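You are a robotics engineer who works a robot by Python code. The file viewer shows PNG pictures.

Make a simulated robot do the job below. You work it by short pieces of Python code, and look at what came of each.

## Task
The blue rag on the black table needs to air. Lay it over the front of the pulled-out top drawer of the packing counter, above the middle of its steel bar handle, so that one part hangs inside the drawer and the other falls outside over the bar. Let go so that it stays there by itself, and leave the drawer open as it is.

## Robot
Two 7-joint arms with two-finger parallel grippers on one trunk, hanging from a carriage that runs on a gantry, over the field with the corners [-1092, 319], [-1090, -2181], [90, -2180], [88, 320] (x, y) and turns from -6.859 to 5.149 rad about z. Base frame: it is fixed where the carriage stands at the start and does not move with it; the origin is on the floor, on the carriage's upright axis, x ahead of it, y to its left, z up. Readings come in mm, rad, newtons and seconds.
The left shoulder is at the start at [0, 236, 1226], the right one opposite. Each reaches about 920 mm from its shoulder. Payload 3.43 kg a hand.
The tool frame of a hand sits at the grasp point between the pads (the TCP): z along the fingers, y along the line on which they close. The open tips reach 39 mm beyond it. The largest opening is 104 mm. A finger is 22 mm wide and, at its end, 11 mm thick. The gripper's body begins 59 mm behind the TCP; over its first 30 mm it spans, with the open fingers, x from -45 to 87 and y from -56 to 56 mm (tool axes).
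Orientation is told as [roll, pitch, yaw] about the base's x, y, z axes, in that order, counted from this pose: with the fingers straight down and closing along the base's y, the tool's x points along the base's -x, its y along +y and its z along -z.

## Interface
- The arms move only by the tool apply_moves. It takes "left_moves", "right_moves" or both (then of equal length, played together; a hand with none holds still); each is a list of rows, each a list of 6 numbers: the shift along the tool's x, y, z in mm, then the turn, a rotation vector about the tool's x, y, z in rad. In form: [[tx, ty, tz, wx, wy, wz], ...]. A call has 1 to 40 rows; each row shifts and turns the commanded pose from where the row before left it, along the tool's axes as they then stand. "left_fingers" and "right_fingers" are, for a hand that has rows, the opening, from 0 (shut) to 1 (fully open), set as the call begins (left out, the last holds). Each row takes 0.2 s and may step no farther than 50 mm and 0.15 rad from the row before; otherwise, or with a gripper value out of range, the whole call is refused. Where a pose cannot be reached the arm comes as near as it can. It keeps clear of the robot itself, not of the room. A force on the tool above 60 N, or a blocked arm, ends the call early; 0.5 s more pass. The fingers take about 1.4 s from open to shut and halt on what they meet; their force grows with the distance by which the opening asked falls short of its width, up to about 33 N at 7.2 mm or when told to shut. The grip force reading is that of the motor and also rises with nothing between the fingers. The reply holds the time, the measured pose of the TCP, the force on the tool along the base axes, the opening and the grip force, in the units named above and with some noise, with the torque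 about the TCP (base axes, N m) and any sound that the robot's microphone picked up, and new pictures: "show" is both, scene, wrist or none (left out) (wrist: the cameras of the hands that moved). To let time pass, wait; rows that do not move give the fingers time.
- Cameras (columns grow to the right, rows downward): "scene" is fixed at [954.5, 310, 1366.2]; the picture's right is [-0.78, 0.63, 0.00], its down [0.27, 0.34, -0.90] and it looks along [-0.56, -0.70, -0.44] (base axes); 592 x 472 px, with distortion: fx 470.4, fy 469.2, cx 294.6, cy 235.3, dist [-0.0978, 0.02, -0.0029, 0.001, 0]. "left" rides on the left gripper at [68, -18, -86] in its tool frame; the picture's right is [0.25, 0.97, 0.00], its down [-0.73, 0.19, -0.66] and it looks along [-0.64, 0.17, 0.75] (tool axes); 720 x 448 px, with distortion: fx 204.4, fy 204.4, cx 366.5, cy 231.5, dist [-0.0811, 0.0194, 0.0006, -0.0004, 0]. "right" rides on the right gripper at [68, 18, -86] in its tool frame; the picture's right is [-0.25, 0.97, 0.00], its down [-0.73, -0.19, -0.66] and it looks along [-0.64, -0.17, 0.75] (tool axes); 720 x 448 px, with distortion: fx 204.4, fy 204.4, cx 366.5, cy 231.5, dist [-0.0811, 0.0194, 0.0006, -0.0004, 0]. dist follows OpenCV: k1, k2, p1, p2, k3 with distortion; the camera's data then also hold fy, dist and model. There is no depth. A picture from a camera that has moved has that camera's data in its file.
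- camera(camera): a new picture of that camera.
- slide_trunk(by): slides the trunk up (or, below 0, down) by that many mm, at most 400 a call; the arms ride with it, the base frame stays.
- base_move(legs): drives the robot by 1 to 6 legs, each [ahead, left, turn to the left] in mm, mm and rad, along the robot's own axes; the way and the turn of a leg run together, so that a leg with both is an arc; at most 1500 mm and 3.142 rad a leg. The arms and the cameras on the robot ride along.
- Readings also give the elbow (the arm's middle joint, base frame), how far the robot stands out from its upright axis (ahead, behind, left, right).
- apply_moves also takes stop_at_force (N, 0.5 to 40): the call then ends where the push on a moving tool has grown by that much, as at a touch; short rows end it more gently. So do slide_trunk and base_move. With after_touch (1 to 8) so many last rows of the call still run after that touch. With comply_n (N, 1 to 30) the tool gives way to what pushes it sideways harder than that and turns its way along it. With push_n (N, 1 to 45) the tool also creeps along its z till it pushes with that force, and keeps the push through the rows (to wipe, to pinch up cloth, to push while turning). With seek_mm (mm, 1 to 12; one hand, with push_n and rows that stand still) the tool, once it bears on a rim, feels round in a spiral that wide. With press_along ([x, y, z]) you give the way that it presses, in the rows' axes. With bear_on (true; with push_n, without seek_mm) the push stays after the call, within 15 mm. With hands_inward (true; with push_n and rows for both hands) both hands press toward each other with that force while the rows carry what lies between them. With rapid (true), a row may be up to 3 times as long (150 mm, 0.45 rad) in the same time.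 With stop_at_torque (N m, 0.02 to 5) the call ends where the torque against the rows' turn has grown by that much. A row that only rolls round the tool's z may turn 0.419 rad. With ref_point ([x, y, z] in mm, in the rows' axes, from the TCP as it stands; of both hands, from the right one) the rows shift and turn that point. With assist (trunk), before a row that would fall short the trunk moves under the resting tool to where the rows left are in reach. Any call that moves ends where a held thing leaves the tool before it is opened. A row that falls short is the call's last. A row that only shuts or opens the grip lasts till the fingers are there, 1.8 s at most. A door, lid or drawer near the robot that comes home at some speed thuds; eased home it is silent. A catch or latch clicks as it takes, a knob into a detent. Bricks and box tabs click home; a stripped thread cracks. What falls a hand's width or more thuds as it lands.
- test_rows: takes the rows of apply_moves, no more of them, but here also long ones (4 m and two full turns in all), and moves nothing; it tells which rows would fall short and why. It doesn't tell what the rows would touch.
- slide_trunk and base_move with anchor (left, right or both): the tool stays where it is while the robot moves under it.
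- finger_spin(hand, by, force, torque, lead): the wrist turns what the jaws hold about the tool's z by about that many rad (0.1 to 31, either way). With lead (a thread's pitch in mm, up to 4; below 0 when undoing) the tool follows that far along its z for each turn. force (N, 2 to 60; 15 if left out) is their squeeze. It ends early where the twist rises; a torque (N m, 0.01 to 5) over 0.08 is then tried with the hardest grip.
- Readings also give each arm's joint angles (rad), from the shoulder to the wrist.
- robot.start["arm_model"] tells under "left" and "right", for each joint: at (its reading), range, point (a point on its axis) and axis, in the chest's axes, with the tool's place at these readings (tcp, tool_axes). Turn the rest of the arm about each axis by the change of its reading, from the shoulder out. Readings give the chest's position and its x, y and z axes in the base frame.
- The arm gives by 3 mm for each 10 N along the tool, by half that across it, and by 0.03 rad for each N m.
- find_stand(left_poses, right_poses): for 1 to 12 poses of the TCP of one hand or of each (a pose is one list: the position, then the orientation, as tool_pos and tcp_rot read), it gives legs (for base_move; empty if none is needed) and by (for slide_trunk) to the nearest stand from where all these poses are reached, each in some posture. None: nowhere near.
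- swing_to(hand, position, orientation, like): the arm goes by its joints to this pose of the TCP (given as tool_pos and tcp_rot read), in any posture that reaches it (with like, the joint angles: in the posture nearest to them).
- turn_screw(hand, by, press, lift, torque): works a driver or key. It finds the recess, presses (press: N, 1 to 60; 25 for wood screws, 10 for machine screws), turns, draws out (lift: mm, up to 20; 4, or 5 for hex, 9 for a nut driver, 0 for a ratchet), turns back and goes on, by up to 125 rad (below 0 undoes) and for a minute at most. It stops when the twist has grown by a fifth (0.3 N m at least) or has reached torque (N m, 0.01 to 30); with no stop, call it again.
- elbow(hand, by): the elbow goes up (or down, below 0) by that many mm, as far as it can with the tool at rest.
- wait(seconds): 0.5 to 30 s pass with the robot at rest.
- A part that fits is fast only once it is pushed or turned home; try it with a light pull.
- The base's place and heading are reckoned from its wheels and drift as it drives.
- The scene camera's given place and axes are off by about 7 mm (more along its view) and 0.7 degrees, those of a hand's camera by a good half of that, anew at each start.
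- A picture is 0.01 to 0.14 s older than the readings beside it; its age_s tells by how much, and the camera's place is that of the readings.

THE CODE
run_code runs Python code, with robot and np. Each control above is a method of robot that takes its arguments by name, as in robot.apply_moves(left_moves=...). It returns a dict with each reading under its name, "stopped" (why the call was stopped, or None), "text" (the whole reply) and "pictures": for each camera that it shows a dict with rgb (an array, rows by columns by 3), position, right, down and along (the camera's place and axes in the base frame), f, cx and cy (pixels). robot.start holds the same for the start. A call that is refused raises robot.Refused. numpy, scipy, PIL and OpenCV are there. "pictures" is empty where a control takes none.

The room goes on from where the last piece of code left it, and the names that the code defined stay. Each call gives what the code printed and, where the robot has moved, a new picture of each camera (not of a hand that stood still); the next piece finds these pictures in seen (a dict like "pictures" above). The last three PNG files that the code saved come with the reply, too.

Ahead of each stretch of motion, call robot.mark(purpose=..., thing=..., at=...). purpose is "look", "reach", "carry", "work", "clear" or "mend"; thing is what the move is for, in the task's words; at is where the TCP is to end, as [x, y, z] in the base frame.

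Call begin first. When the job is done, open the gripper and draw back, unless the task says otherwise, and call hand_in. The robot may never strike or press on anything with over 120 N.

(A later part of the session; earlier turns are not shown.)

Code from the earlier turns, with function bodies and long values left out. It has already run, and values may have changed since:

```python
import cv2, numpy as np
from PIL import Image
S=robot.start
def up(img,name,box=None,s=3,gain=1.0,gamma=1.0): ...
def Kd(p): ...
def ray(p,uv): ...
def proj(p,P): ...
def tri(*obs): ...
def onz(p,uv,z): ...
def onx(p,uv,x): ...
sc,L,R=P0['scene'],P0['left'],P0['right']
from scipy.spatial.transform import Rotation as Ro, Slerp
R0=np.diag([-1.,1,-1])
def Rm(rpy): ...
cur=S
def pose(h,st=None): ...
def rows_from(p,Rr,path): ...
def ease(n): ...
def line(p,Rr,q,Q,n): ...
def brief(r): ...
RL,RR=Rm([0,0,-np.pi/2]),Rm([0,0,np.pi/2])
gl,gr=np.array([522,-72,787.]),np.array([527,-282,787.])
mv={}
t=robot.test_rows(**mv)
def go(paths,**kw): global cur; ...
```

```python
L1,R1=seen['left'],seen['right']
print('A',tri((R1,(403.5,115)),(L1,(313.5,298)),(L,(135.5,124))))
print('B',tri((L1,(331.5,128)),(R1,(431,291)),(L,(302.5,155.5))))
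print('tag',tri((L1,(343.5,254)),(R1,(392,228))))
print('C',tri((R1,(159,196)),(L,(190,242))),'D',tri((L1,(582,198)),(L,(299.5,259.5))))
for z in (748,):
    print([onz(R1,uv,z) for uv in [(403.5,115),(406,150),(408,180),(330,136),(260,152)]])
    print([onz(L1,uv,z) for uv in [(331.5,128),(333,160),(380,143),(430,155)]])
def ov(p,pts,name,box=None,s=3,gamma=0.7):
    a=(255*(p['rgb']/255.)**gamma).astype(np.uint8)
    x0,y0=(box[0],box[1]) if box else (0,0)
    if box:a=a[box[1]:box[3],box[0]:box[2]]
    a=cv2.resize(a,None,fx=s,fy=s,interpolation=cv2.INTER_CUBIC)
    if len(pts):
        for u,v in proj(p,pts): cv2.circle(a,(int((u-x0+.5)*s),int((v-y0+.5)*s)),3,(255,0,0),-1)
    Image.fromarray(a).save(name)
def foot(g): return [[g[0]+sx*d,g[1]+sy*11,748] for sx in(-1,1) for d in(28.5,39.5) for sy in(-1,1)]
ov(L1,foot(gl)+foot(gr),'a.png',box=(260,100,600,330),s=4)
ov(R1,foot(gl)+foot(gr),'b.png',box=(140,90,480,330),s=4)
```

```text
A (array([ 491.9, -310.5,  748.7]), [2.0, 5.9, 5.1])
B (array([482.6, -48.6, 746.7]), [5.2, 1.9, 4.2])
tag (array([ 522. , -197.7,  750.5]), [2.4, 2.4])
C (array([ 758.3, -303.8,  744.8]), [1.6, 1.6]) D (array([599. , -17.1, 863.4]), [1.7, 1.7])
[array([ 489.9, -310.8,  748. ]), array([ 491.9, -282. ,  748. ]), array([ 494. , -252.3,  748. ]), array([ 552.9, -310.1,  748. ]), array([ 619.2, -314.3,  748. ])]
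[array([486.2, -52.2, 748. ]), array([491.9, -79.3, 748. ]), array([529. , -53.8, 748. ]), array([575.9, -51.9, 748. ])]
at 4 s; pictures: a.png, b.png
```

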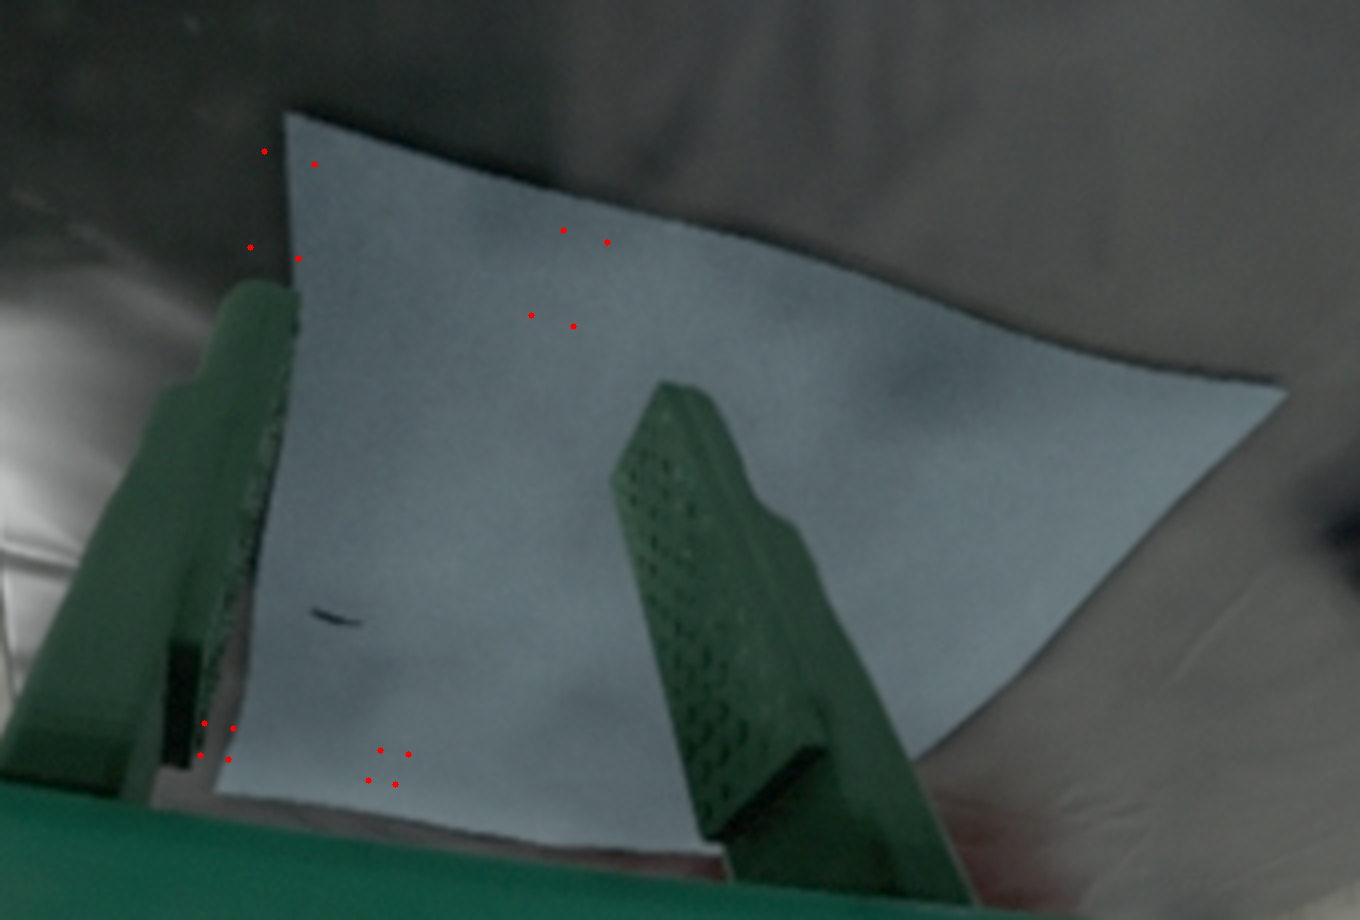

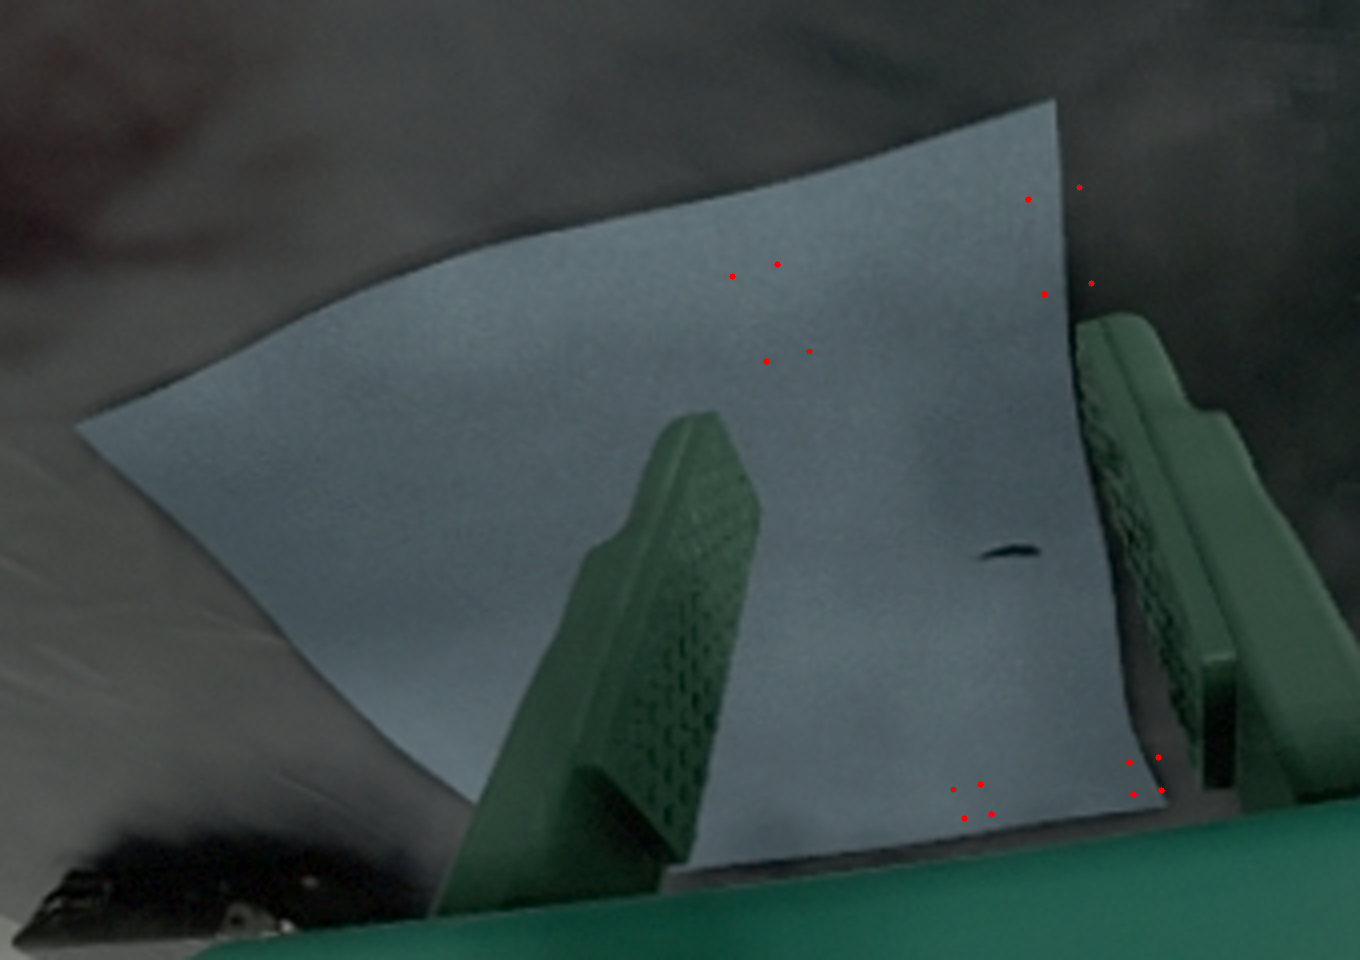

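```python
gl,gr=np.array([528,-77,787.]),np.array([530,-286,787.])
robot.mark(purpose='reach',thing='blue rag',at=[529,-181,786])
go({'left':line(*pose('left'),gl+[0,0,8],RL,5),'right':line(*pose('right'),gr+[0,0,8],RR,5)})
Z=[[0.]*6]
cur=robot.apply_moves(left_moves=Z*6,right_moves=Z*6,push_n=6);brief(cur)
```

```text
stopped None
time_s 5.7
left_tool_pos [527.2, -77.6, 795.8]
left_tcp_rot [-0.001, 0.0, -1.571]
left_wrist_force [0.9, 0.5, 0.8]
left_moment [-0.01, 0.02, -0.03]
left_grip_width 57.2
left_gripper_force 0.0
left_joint angles [-0.536, 0.527, 0.443, 0.654, 0.658, -1.991, -0.379]
left_elbow [201.6, 115.4, 1025.9]
right_tool_pos [529.7, -287.1, 795.1]
right_tcp_rot [-0.003, 0.001, 1.573]
right_wrist_force [0.5, -0.8, -0.2]
right_moment [-0.03, 0.0, -0.02]
right_grip_width 57.5
right_gripper_force 0.0
right_joint angles [0.094, 0.145, 0.546, 1.091, 0.794, -2.227, -0.873]
right_elbow [155.3, -249.7, 966.7]
left joints allow a turn about the tool's z of [2.618, -3.491]
right joints allow a turn about the tool's z of [4.014, -2.094]
trunk travel left (down, up) [-239.0, 401.0]
robot x, y, heading [0.8, 0.1, 0.001]
stands out [592.0, 98.0, 333.0, 382.0]
chest position [0.9, 0.4, 1228.7]
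stopped None
time_s 7.3
left_tool_pos [529.9, -77.9, 783.2]
left_tcp_rot [-0.001, 0.0, -1.571]
left_wrist_force [-0.2, 0.4, 3.3]
left_mean force [0.14, -0.14, 0.86]
left_moment [0.02, 0.08, 0.0]
left_grip_width 57.2
left_gripper_force 0.0
left_joint angles [-0.534, 0.545, 0.41, 0.637, 0.634, -1.943, -0.405]
left_elbow [202.4, 111.8, 1028.2]
right_tool_pos [530.9, -284.9, 782.3]
right_tcp_rot [0.002, 0.0, 1.573]
right_wrist_force [-0.4, 0.0, 5.0]
right_mean force [0.02, 0.01, 1.44]
right_moment [-0.01, 0.11, -0.03]
right_grip_width 57.2
right_gripper_force 0.1
right_joint angles [0.093, 0.159, 0.522, 1.073, 0.768, -2.187, -0.897]
right_elbow [156.3, -251.0, 967.3]
left joints allow a turn about the tool's z of [2.618, -3.491]
right joints allow a turn about the tool's z of [4.014, -2.094]
trunk travel left (down, up) [-239.0, 401.0]
robot x, y, heading [0.8, 0.1, 0.001]
stands out [594.0, 98.0, 333.0, 382.0]
chest position [1.3, 0.4, 1228.8]
at 7 s; pictures: scene, right, left
```

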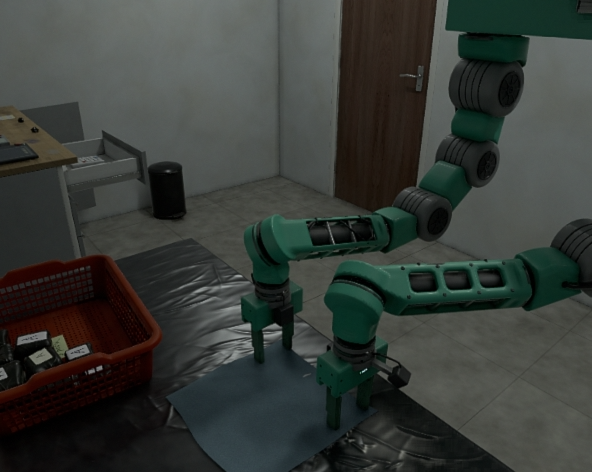

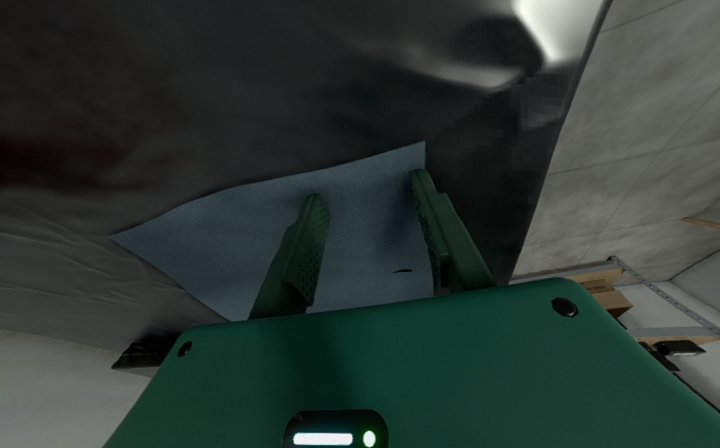

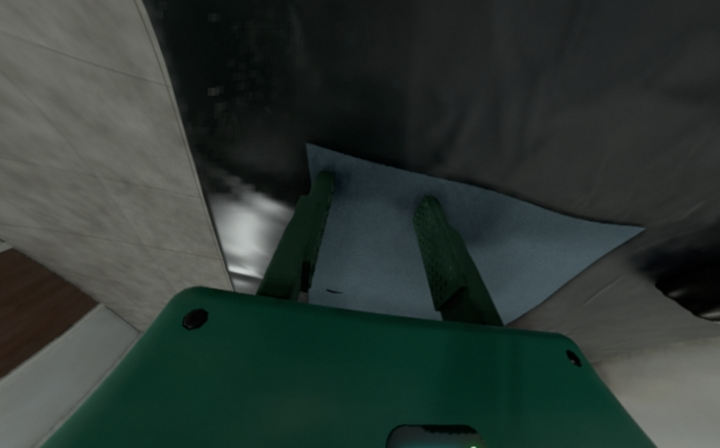

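```python
robot.mark(purpose='work',thing='blue rag',at=[530,-181,783])
cur=robot.apply_moves(left_moves=Z*8,right_moves=Z*8,push_n=6,left_fingers=0,right_fingers=0);brief(cur)
```

```text
stopped None
time_s 13.9
left_tool_pos [530.2, -77.9, 773.6]
left_tcp_rot [0.001, -0.003, -1.57]
left_wrist_force [1.5, 0.3, 6.5]
left_mean force [0.27, 0.14, 6.0]
left_moment [0.04, 0.02, -0.01]
left_grip_width 6.9
left_gripper_force 20.5
left_joint angles [-0.534, 0.555, 0.387, 0.627, 0.618, -1.908, -0.422]
left_elbow [206.7, 115.3, 1026.9]
right_tool_pos [531.3, -284.1, 774.0]
right_tcp_rot [0.002, 0.002, 1.571]
right_wrist_force [0.2, 0.8, 5.2]
right_mean force [-0.38, -0.23, 6.07]
right_moment [0.03, 0.02, 0.03]
right_grip_width 6.8
right_gripper_force 16.2
right_joint angles [0.091, 0.162, 0.506, 1.065, 0.747, -2.154, -0.915]
right_elbow [155.5, -249.1, 964.8]
left joints allow a turn about the tool's z of [2.618, -3.491]
right joints allow a turn about the tool's z of [4.014, -2.094]
trunk travel left (down, up) [-239.0, 401.0]
robot x, y, heading [0.8, 0.1, 0.001]
stands out [595.0, 98.0, 333.0, 381.0]
chest position [1.4, -1.0, 1228.5]
at 14 s; pictures: scene, right, left
```

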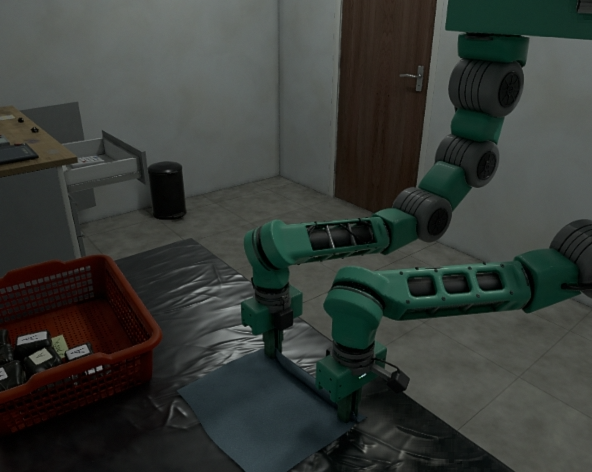

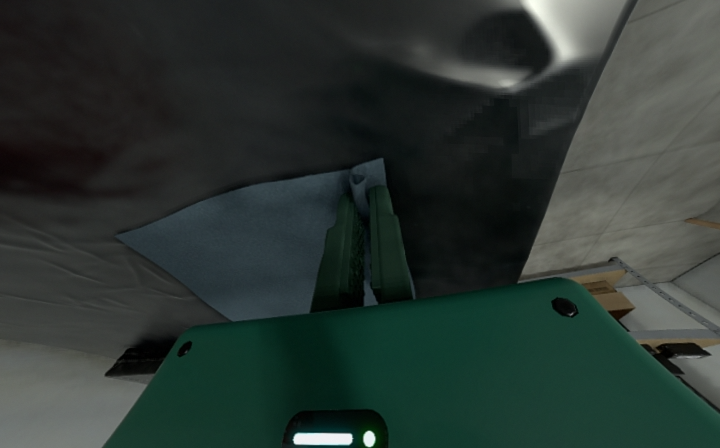

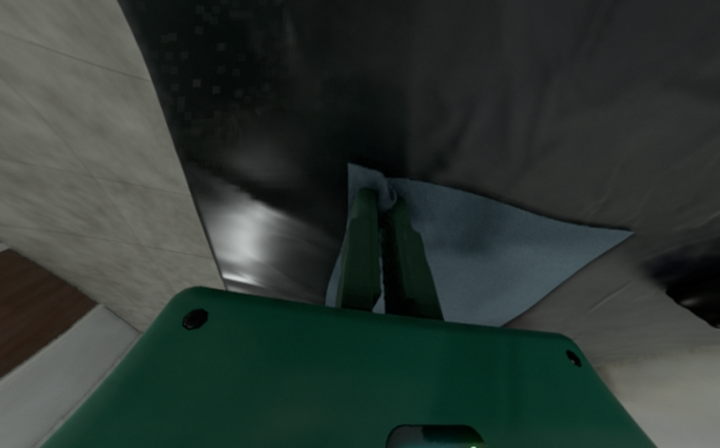

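```python
robot.mark(purpose='carry',thing='blue rag',at=[530,-181,1124])
cur=robot.slide_trunk(by=350);brief(cur)
```

```text
stopped None
time_s 18.8
left_tool_pos [527.4, -77.1, 1118.8]
left_tcp_rot [-0.002, -0.002, -1.574]
left_wrist_force [-0.1, -0.3, -0.2]
left_moment [0.02, 0.03, -0.03]
left_grip_width 7.2
left_gripper_force 20.8
left_joint angles [-0.534, 0.55, 0.396, 0.618, 0.616, -1.906, -0.424]
left_elbow [204.7, 114.6, 1371.6]
right_tool_pos [528.4, -285.6, 1118.8]
right_tcp_rot [0.006, 0.002, 1.571]
right_wrist_force [-0.5, -0.3, -0.2]
right_moment [0.02, -0.02, 0.0]
right_grip_width 6.8
right_gripper_force 15.7
right_joint angles [0.093, 0.157, 0.515, 1.056, 0.745, -2.152, -0.916]
right_elbow [156.3, -251.2, 1311.6]
trunk travel left (down, up) [-589.0, 51.0]
robot x, y, heading [0.8, 0.1, 0.001]
stands out [593.0, 98.0, 333.0, 381.0]
chest position [0.1, 0.1, 1573.3]
at 19 s; pictures: scene, right, left
```

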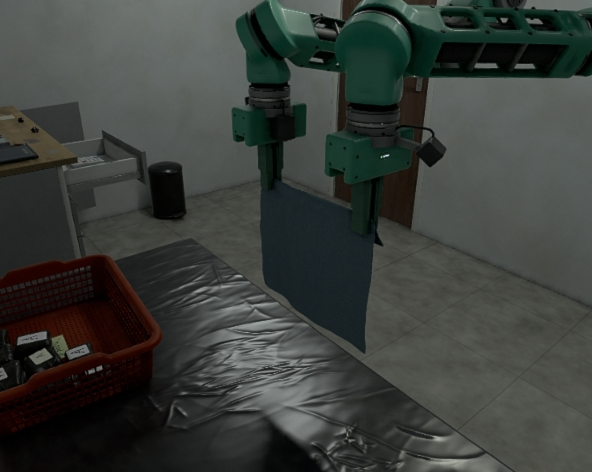

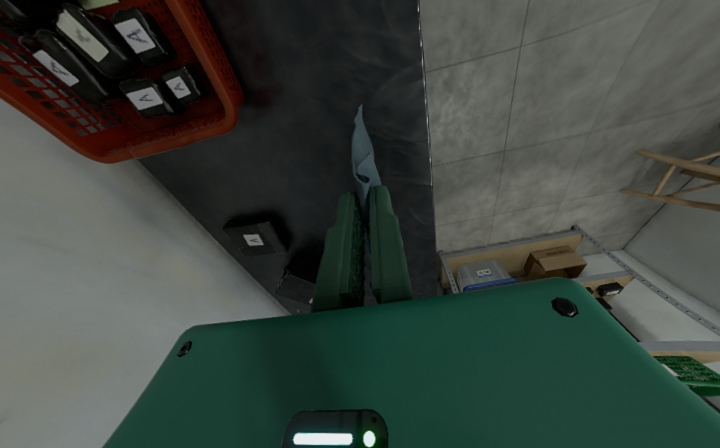

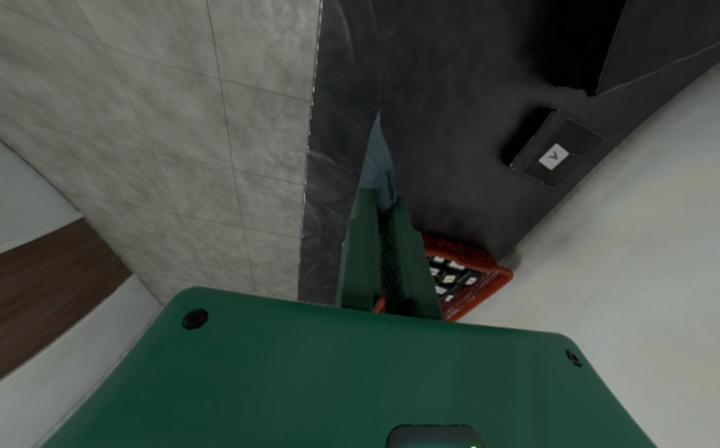

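```python
s2,L2,R2=seen['scene'],seen['left'],seen['right']
print('bottom L',tri((s2,(365,353)),(L2,(379.5,109))))
print('bottom R',tri((s2,(265,284)),(R2,(361.5,103))))
print('lip L',tri((s2,(383,246)),(L2,(362,180))))
ov(s2,[],'a.png',box=(230,150,420,370),s=5)
```

```text
bottom L (array([536.9, -49.7, 912. ]), [2.6, 2.6])
bottom R (array([ 527.3, -312.9,  899.8]), [0.6, 0.6])
lip L (array([ 518.9,  -58.2, 1085.7]), [9.9, 9.9])
at 19 s; pictures: a.png
```

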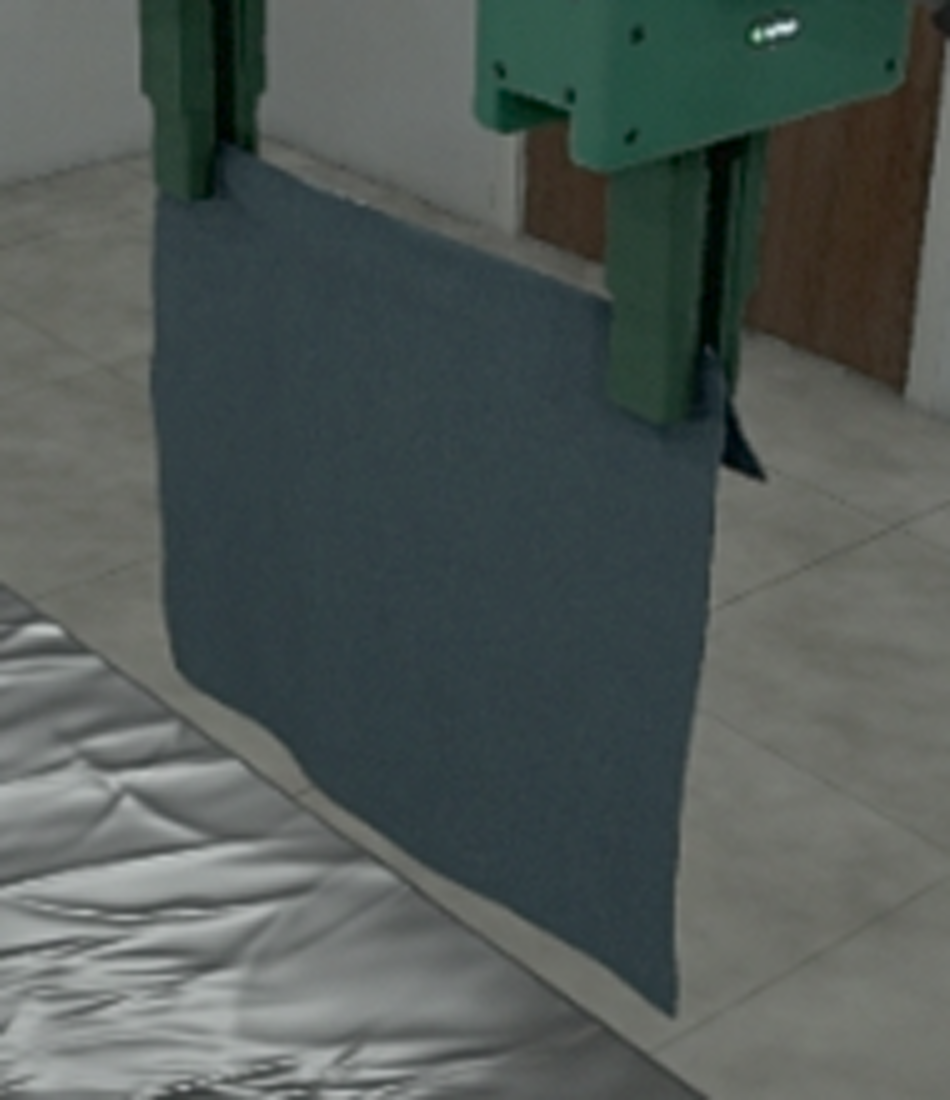

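```python
robot.mark(purpose='carry',thing='blue rag',at=[350,-1715,1119])
cur=robot.base_move(legs=[[-89,-767,0],[-89,-767,0]]);brief(cur)
L3=robot.camera(camera='left')['pictures']['left'];R3=robot.camera(camera='right')['pictures']['right'];s3=cur['pictures']['scene']
ov(L3,[],'a.png',s=2,gamma=0.8);ov(R3,[],'b.png',s=2,gamma=0.8);ov(s3,[],'c.png',box=(0,0,240,220),s=5)
```

```text
stopped None
time_s 26.8
left_tool_pos [344.6, -1612.2, 1118.5]
left_tcp_rot [-0.002, 0.0, -1.574]
left_wrist_force [0.2, 0.4, 0.4]
left_moment [0.02, 0.0, -0.01]
left_grip_width 7.2
left_gripper_force 21.3
left_joint angles [-0.534, 0.55, 0.396, 0.618, 0.616, -1.908, -0.424]
left_elbow [23.5, -1421.9, 1373.9]
right_tool_pos [347.6, -1821.0, 1121.3]
right_tcp_rot [0.006, 0.002, 1.569]
right_wrist_force [0.4, 0.0, -0.6]
right_moment [-0.03, -0.03, 0.0]
right_grip_width 6.8
right_gripper_force 16.4
right_joint angles [0.093, 0.157, 0.517, 1.056, 0.747, -2.154, -0.915]
right_elbow [-28.8, -1787.0, 1312.5]
trunk travel left (down, up) [-588.0, 52.0]
robot x, y, heading [-185.3, -1532.5, -0.003]
stands out [593.0, 98.0, 333.0, 381.0]
chest position [-183.0, -1535.5, 1574.4]
at 27 s; pictures: scene, right, left, a.png, b.png, c.png
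```

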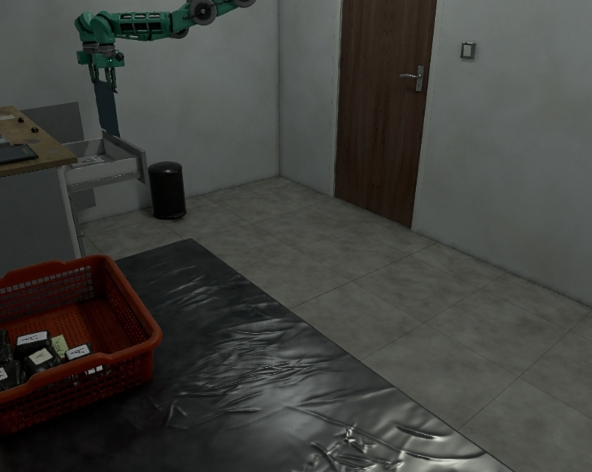

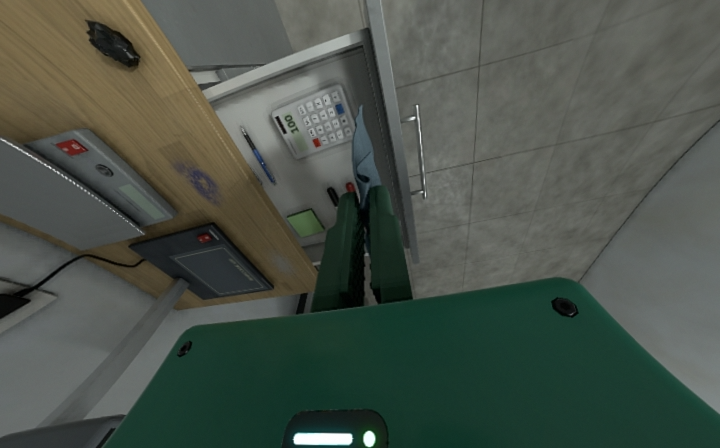

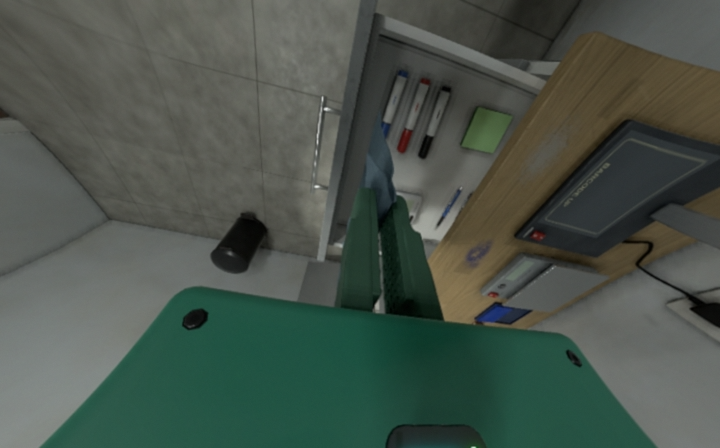

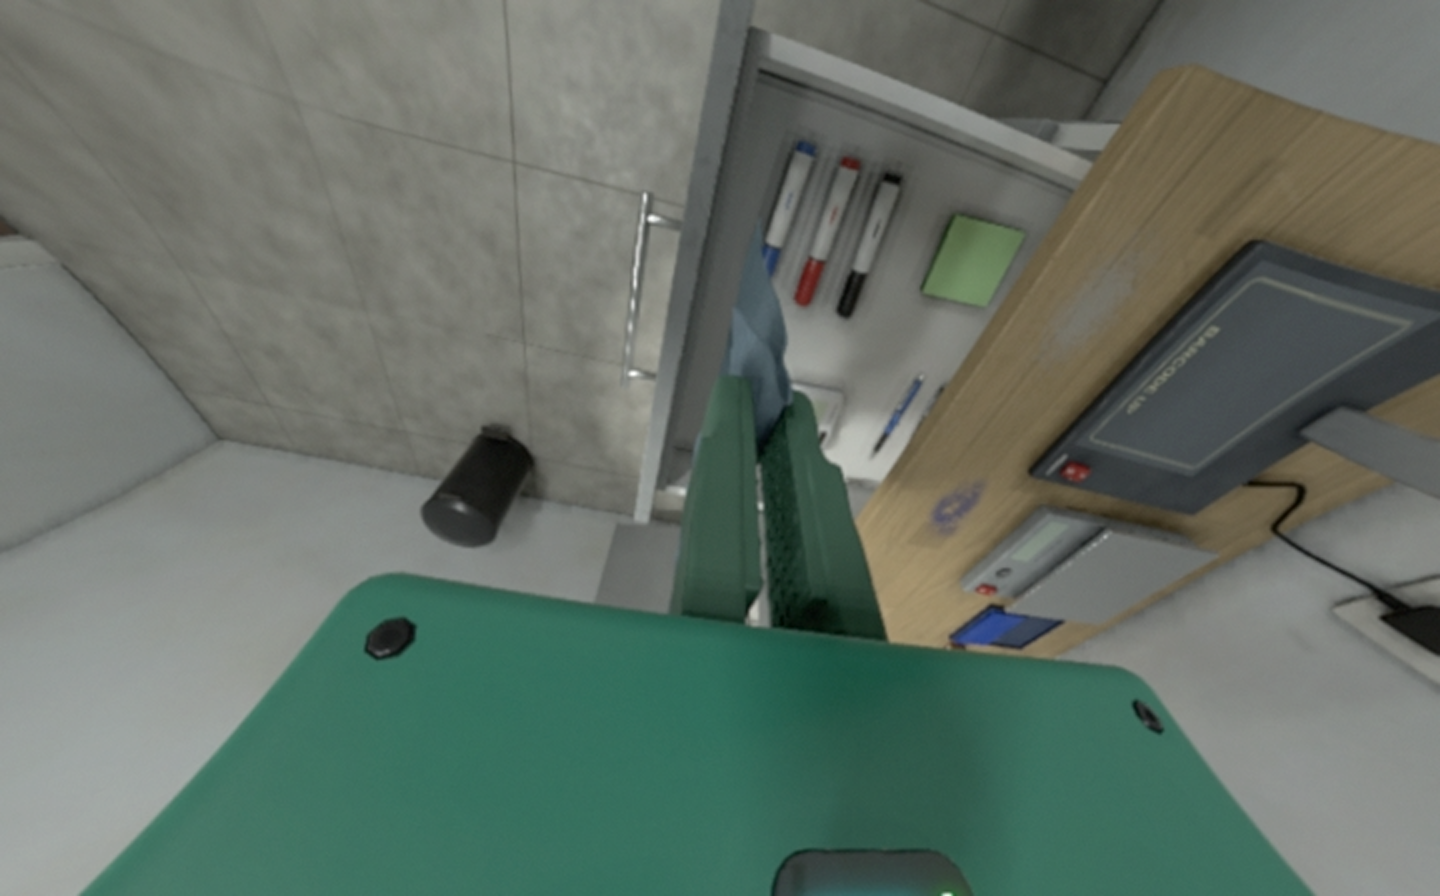

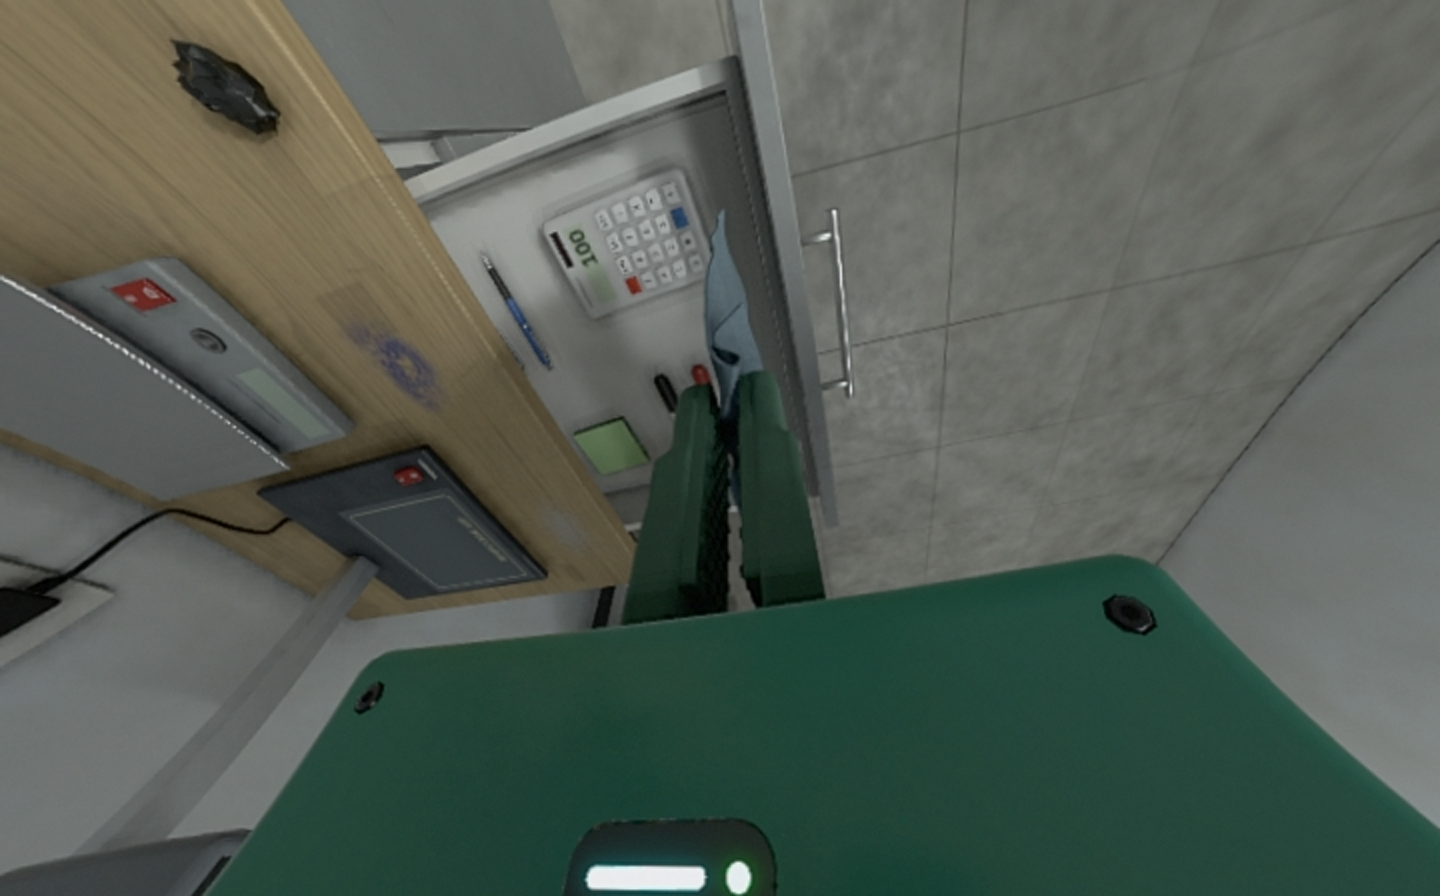

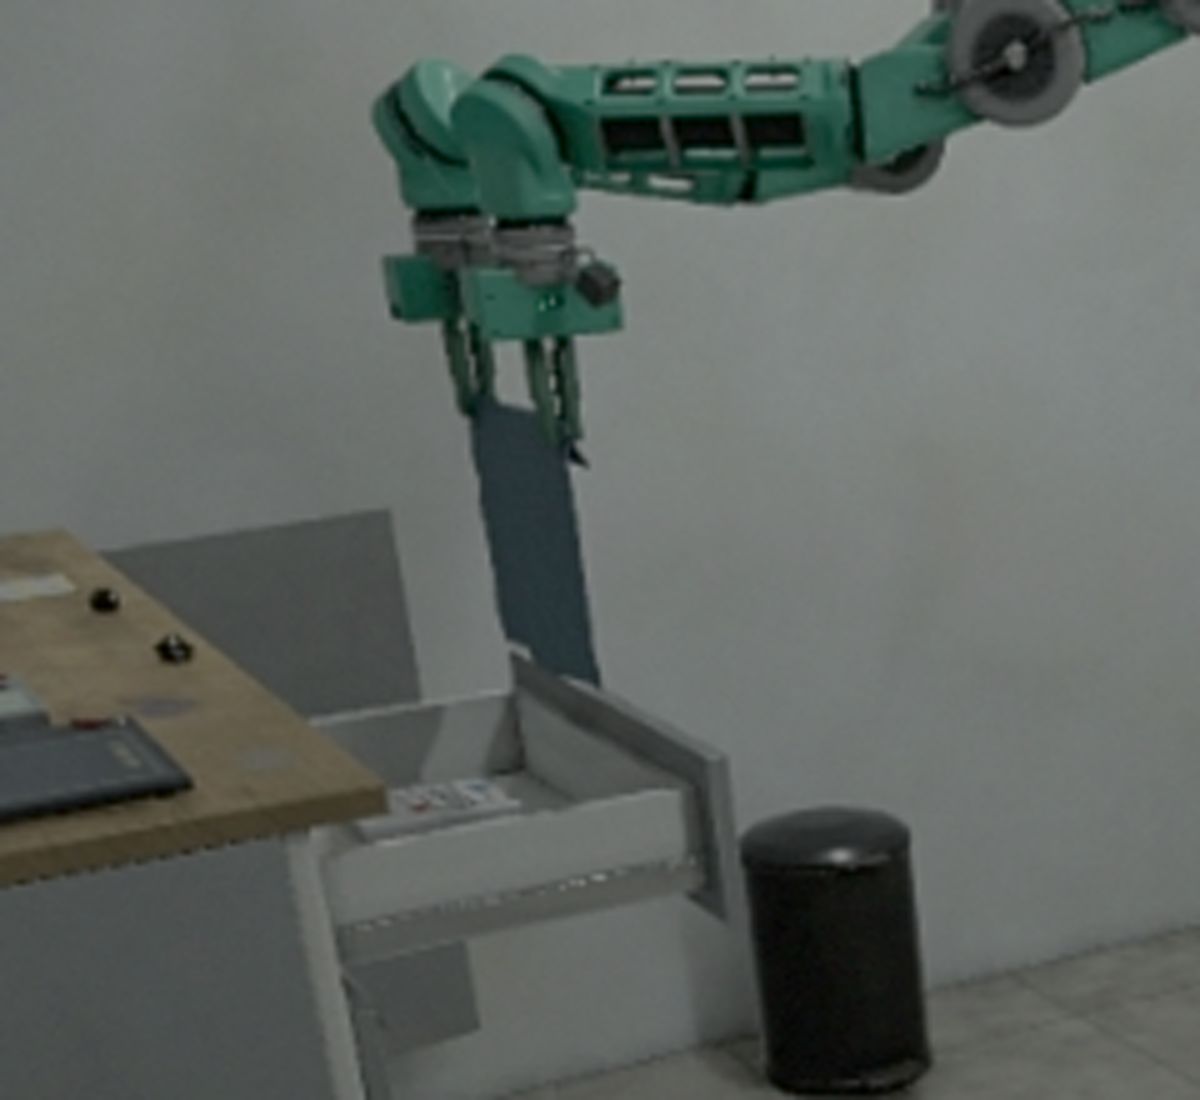

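```python
ov(L3,[],'a.png',box=(290,0,450,280),s=5,gamma=0.9);ov(R3,[],'b.png',box=(300,0,460,280),s=5,gamma=0.9)
print(L3['position'],R3['position'])
print('bar end +y',tri((L3,(323.3,96.5)),(R3,(424.7,198))))
print('bar end -y',tri((L3,(312.3,191)),(R3,(417,104.5))))
print('post +y',tri((L3,(323,108.5)),(R3,(424,191.5))))
print('post -y',tri((L3,(313,186)),(R3,(418,118))))
print('black cap',tri((L3,(422,157)),(R3,(329.5,188))))
print('red cap',tri((L3,(401.5,151)),(R3,(349.5,183))))
print('note',tri((L3,(461,146)),(R3,(311,208.5))))
print('pen',tri((L3,(460,188)),(R3,(274.5,184))))
```

```text
[  328.3 -1543.7  1205.4] [  328.8 -1888.3  1207.1]
bar end +y (array([  262.5, -1608.3,   794.1]), [3.7, 3.7])
bar end -y (array([  259.3, -1807. ,   787.4]), [5.0, 5.0])
post +y (array([  263.8, -1627.2,   795.3]), [4.5, 4.5])
post -y (array([  261.7, -1786.7,   798.7]), [4.7, 4.7])
black cap (array([  481.6, -1674. ,   763.3]), [4.9, 4.9])
red cap (array([  432. , -1673.8,   762.7]), [6.5, 6.5])
note (array([  552.5, -1628.7,   762.4]), [5.7, 5.7])
pen (array([  606.2, -1720. ,   762.7]), [3.3, 3.3])
at 27 s; pictures: a.png, b.png
```

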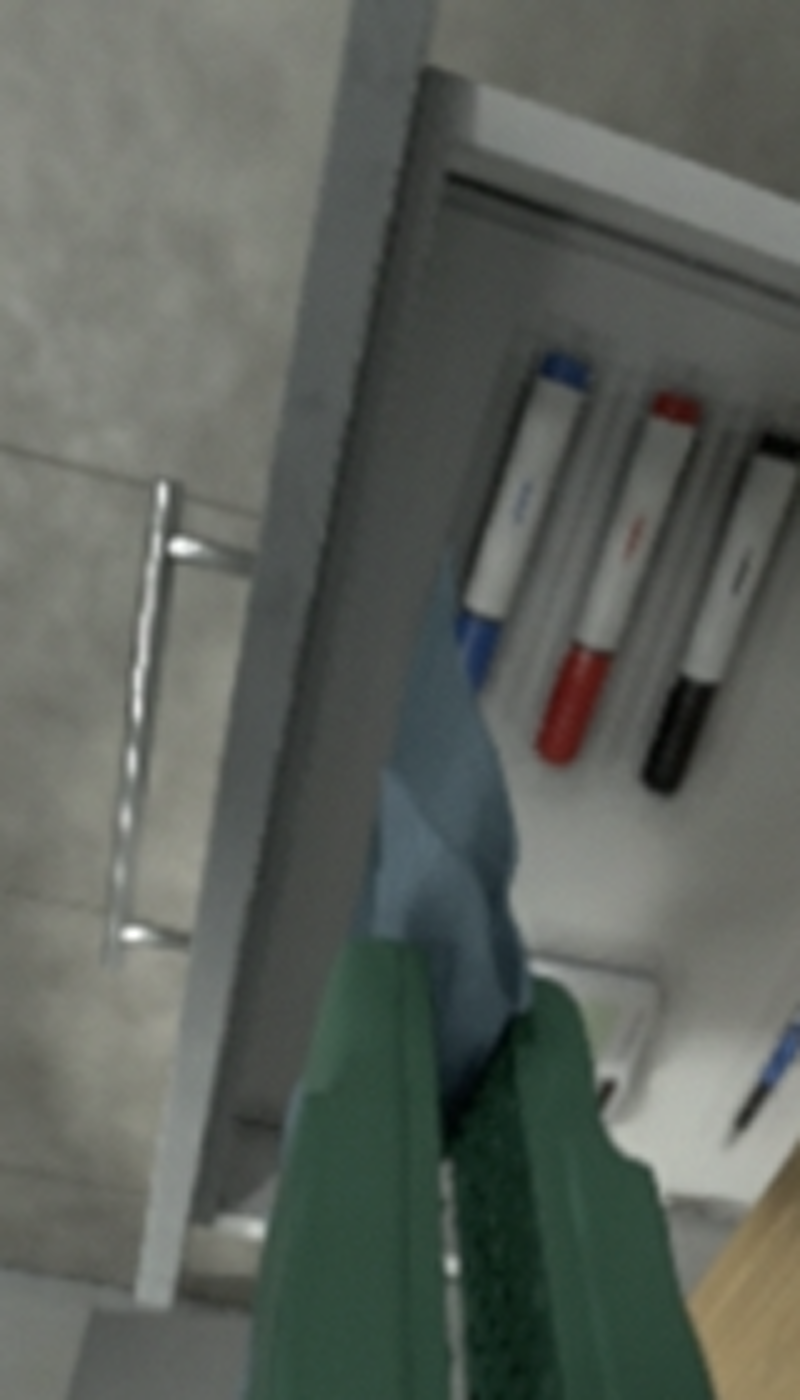

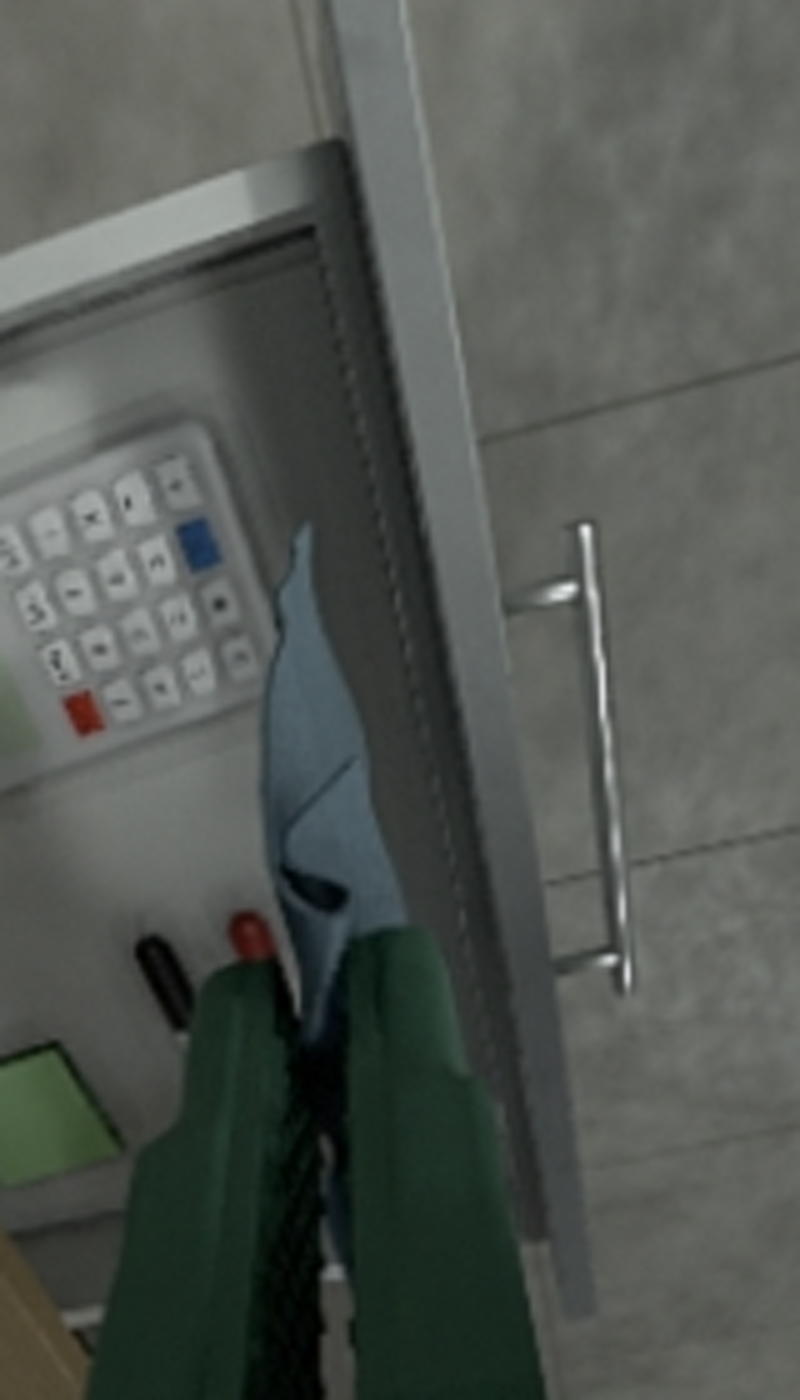

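```python
print('near top',tri((R3,(415.5,263.3)),(s3,(143.5,151.3))))
print('far top',tri((L3,(320,261.3)),(s3,(103,129.7))))
def Lp(x,y):return (290+x/5-.4,y/5-.4)
def Rp(x,y):return (300+x/5-.4,y/5-.4)
for z in (855,865,875):
    print(z,'L outer',[onz(L3,Lp(*a),z) for a in[(352,5),(260,540),(190,940),(135,1305)]])
    print(z,'L inner',[onz(L3,Lp(*a),z) for a in[(436,5),(325,540),(238,940),(168,1308)]])
    print(z,'R outer',[onz(R3,Rp(*a),z) for a in[(405,5),(503,610),(556,965),(598,1315)]])
    print(z,'R inner',[onz(R3,Rp(*a),z) for a in[(330,5),(447,610),(510,965),(565,1318)]])
print('ledge',[onz(R3,Rp(*a),832) for a in[(318,230),(398,600),(465,930)]],[onz(L3,Lp(*a),832) for a in[(445,175),(425,68)]])
print('calc',onz(R3,Rp(205,425),768),'blue marker',onz(L3,Lp(565,355),762),onz(L3,Lp(475,680),762))
print('rag bottom',onz(L3,Lp(447,545),905),onz(R3,Rp(308,522),900))
print('lip',onz(L3,Lp(385,768),1060),onz(R3,Rp(356,757),1060))
```

```text
near top (array([  303.6, -1461.4,   865.5]), [4.8, 4.8])
far top (array([  307.8, -1945.8,   871.2]), [5.1, 5.1])
855 L outer [array([  304.5, -1486.8,   855. ]), array([  304.4, -1606.9,   855. ]), array([  302.8, -1749.1,   855. ]), array([  302.5, -1969. ,   855. ])]
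855 L inner [array([  323.9, -1481.7,   855. ]), array([  323.6, -1602. ,   855. ]), array([  320.8, -1744.5,   855. ]), array([  319.5, -1966.8,   855. ])]
855 R outer [array([  295.5, -1943.5,   855. ]), array([  295. , -1802.1,   855. ]), array([  294.9, -1668.8,   855. ]), array([  297.6, -1451.8,   855. ])]
855 R inner [array([  313. , -1948.1,   855. ]), array([  312.3, -1806.4,   855. ]), array([  312.6, -1673.3,   855. ]), array([  314.9, -1454.1,   855. ])]
865 L outer [array([  305.2, -1488.4,   865. ]), array([  305.1, -1605.1,   865. ]), array([  303.6, -1743.2,   865. ]), array([  303.2, -1956.8,   865. ])]
865 L inner [array([  324.1, -1483.5,   865. ]), array([  323.7, -1600.4,   865. ]), array([  321. , -1738.8,   865. ]), array([  319.8, -1954.7,   865. ])]
865 R outer [array([  296.5, -1942. ,   865. ]), array([  296. , -1804.5,   865. ]), array([  295.9, -1675. ,   865. ]), array([  298.5, -1464.2,   865. ])]
865 R inner [array([  313.4, -1946.4,   865. ]), array([  312.7, -1808.7,   865. ]), array([  313.1, -1679.4,   865. ]), array([  315.3, -1466.4,   865. ])]
875 L outer [array([  305.9, -1490. ,   875. ]), array([  305.8, -1603.3,   875. ]), array([  304.3, -1737.4,   875. ]), array([  303.9, -1944.7,   875. ])]
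875 L inner [array([  324.2, -1485.3,   875. ]), array([  323.9, -1598.7,   875. ]), array([  321.3, -1733.1,   875. ]), array([  320. , -1942.6,   875. ])]
875 R outer [array([  297.4, -1940.4,   875. ]), array([  297., -1807.,   875.]), array([  296.9, -1681.2,   875. ]), array([  299.4, -1476.6,   875. ])]
875 R inner [array([  313.9, -1944.7,   875. ]), array([  313.2, -1811.1,   875. ]), array([  313.5, -1685.5,   875. ]), array([  315.7, -1478.7,   875. ])]
ledge [array([  326.7, -1909.3,   832. ]), array([  326.5, -1808.2,   832. ]), array([  327. , -1680.1,   832. ])] [array([  335.2, -1508.7,   832. ]), array([  324.1, -1489.5,   832. ])]
calc [  380.2 -1869.8   768. ] blue marker [  391. -1538.   762.] [  393.7 -1652.9   762. ]
rag bottom [  355.3 -1586.9   905. ] [  345.7 -1847.5   900. ]
lip [  341.  -1594.4  1060. ] [  338.3 -1838.   1060. ]
at 27 s; pictures: none, as the robot has not moved
```

```python
robot.mark(purpose='carry',thing='blue rag',at=[346,-1715,980])
cur=robot.slide_trunk(by=-140);brief(cur)
L4=robot.camera(camera='left')['pictures']['left'];R4=robot.camera(camera='right')['pictures']['right'];s4=robot.camera(camera='scene')['pictures']['scene']
ov(L4,[],'a.png',box=(240,0,500,320),s=4,gamma=0.8);ov(R4,[],'b.png',box=(240,0,500,320),s=4,gamma=0.8);ov(s4,[],'c.png',box=(50,40,190,200),s=7)
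```

```text
stopped None
time_s 29.2
left_tool_pos [345.0, -1613.3, 978.9]
left_tcp_rot [-0.002, -0.002, -1.574]
left_wrist_force [-0.1, -0.7, -0.7]
left_moment [0.0, -0.02, 0.03]
left_grip_width 7.2
left_gripper_force 20.9
left_joint angles [-0.534, 0.555, 0.386, 0.621, 0.616, -1.904, -0.426]
left_elbow [22.7, -1420.5, 1233.2]
right_tool_pos [346.1, -1821.5, 980.2]
right_tcp_rot [0.006, 0.002, 1.571]
right_wrist_force [0.5, -0.2, -1.1]
right_moment [-0.02, 0.01, -0.01]
right_grip_width 6.8
right_gripper_force 16.1
right_joint angles [0.093, 0.159, 0.513, 1.054, 0.744, -2.149, -0.918]
right_elbow [-25.6, -1786.6, 1170.7]
trunk travel left (down, up) [-448.0, 192.0]
robot x, y, heading [-185.3, -1532.9, -0.003]
stands out [593.0, 98.0, 333.0, 381.0]
chest position [-183.1, -1535.7, 1436.3]
at 29 s; pictures: scene, right, left, a.png, b.png, c.png
```

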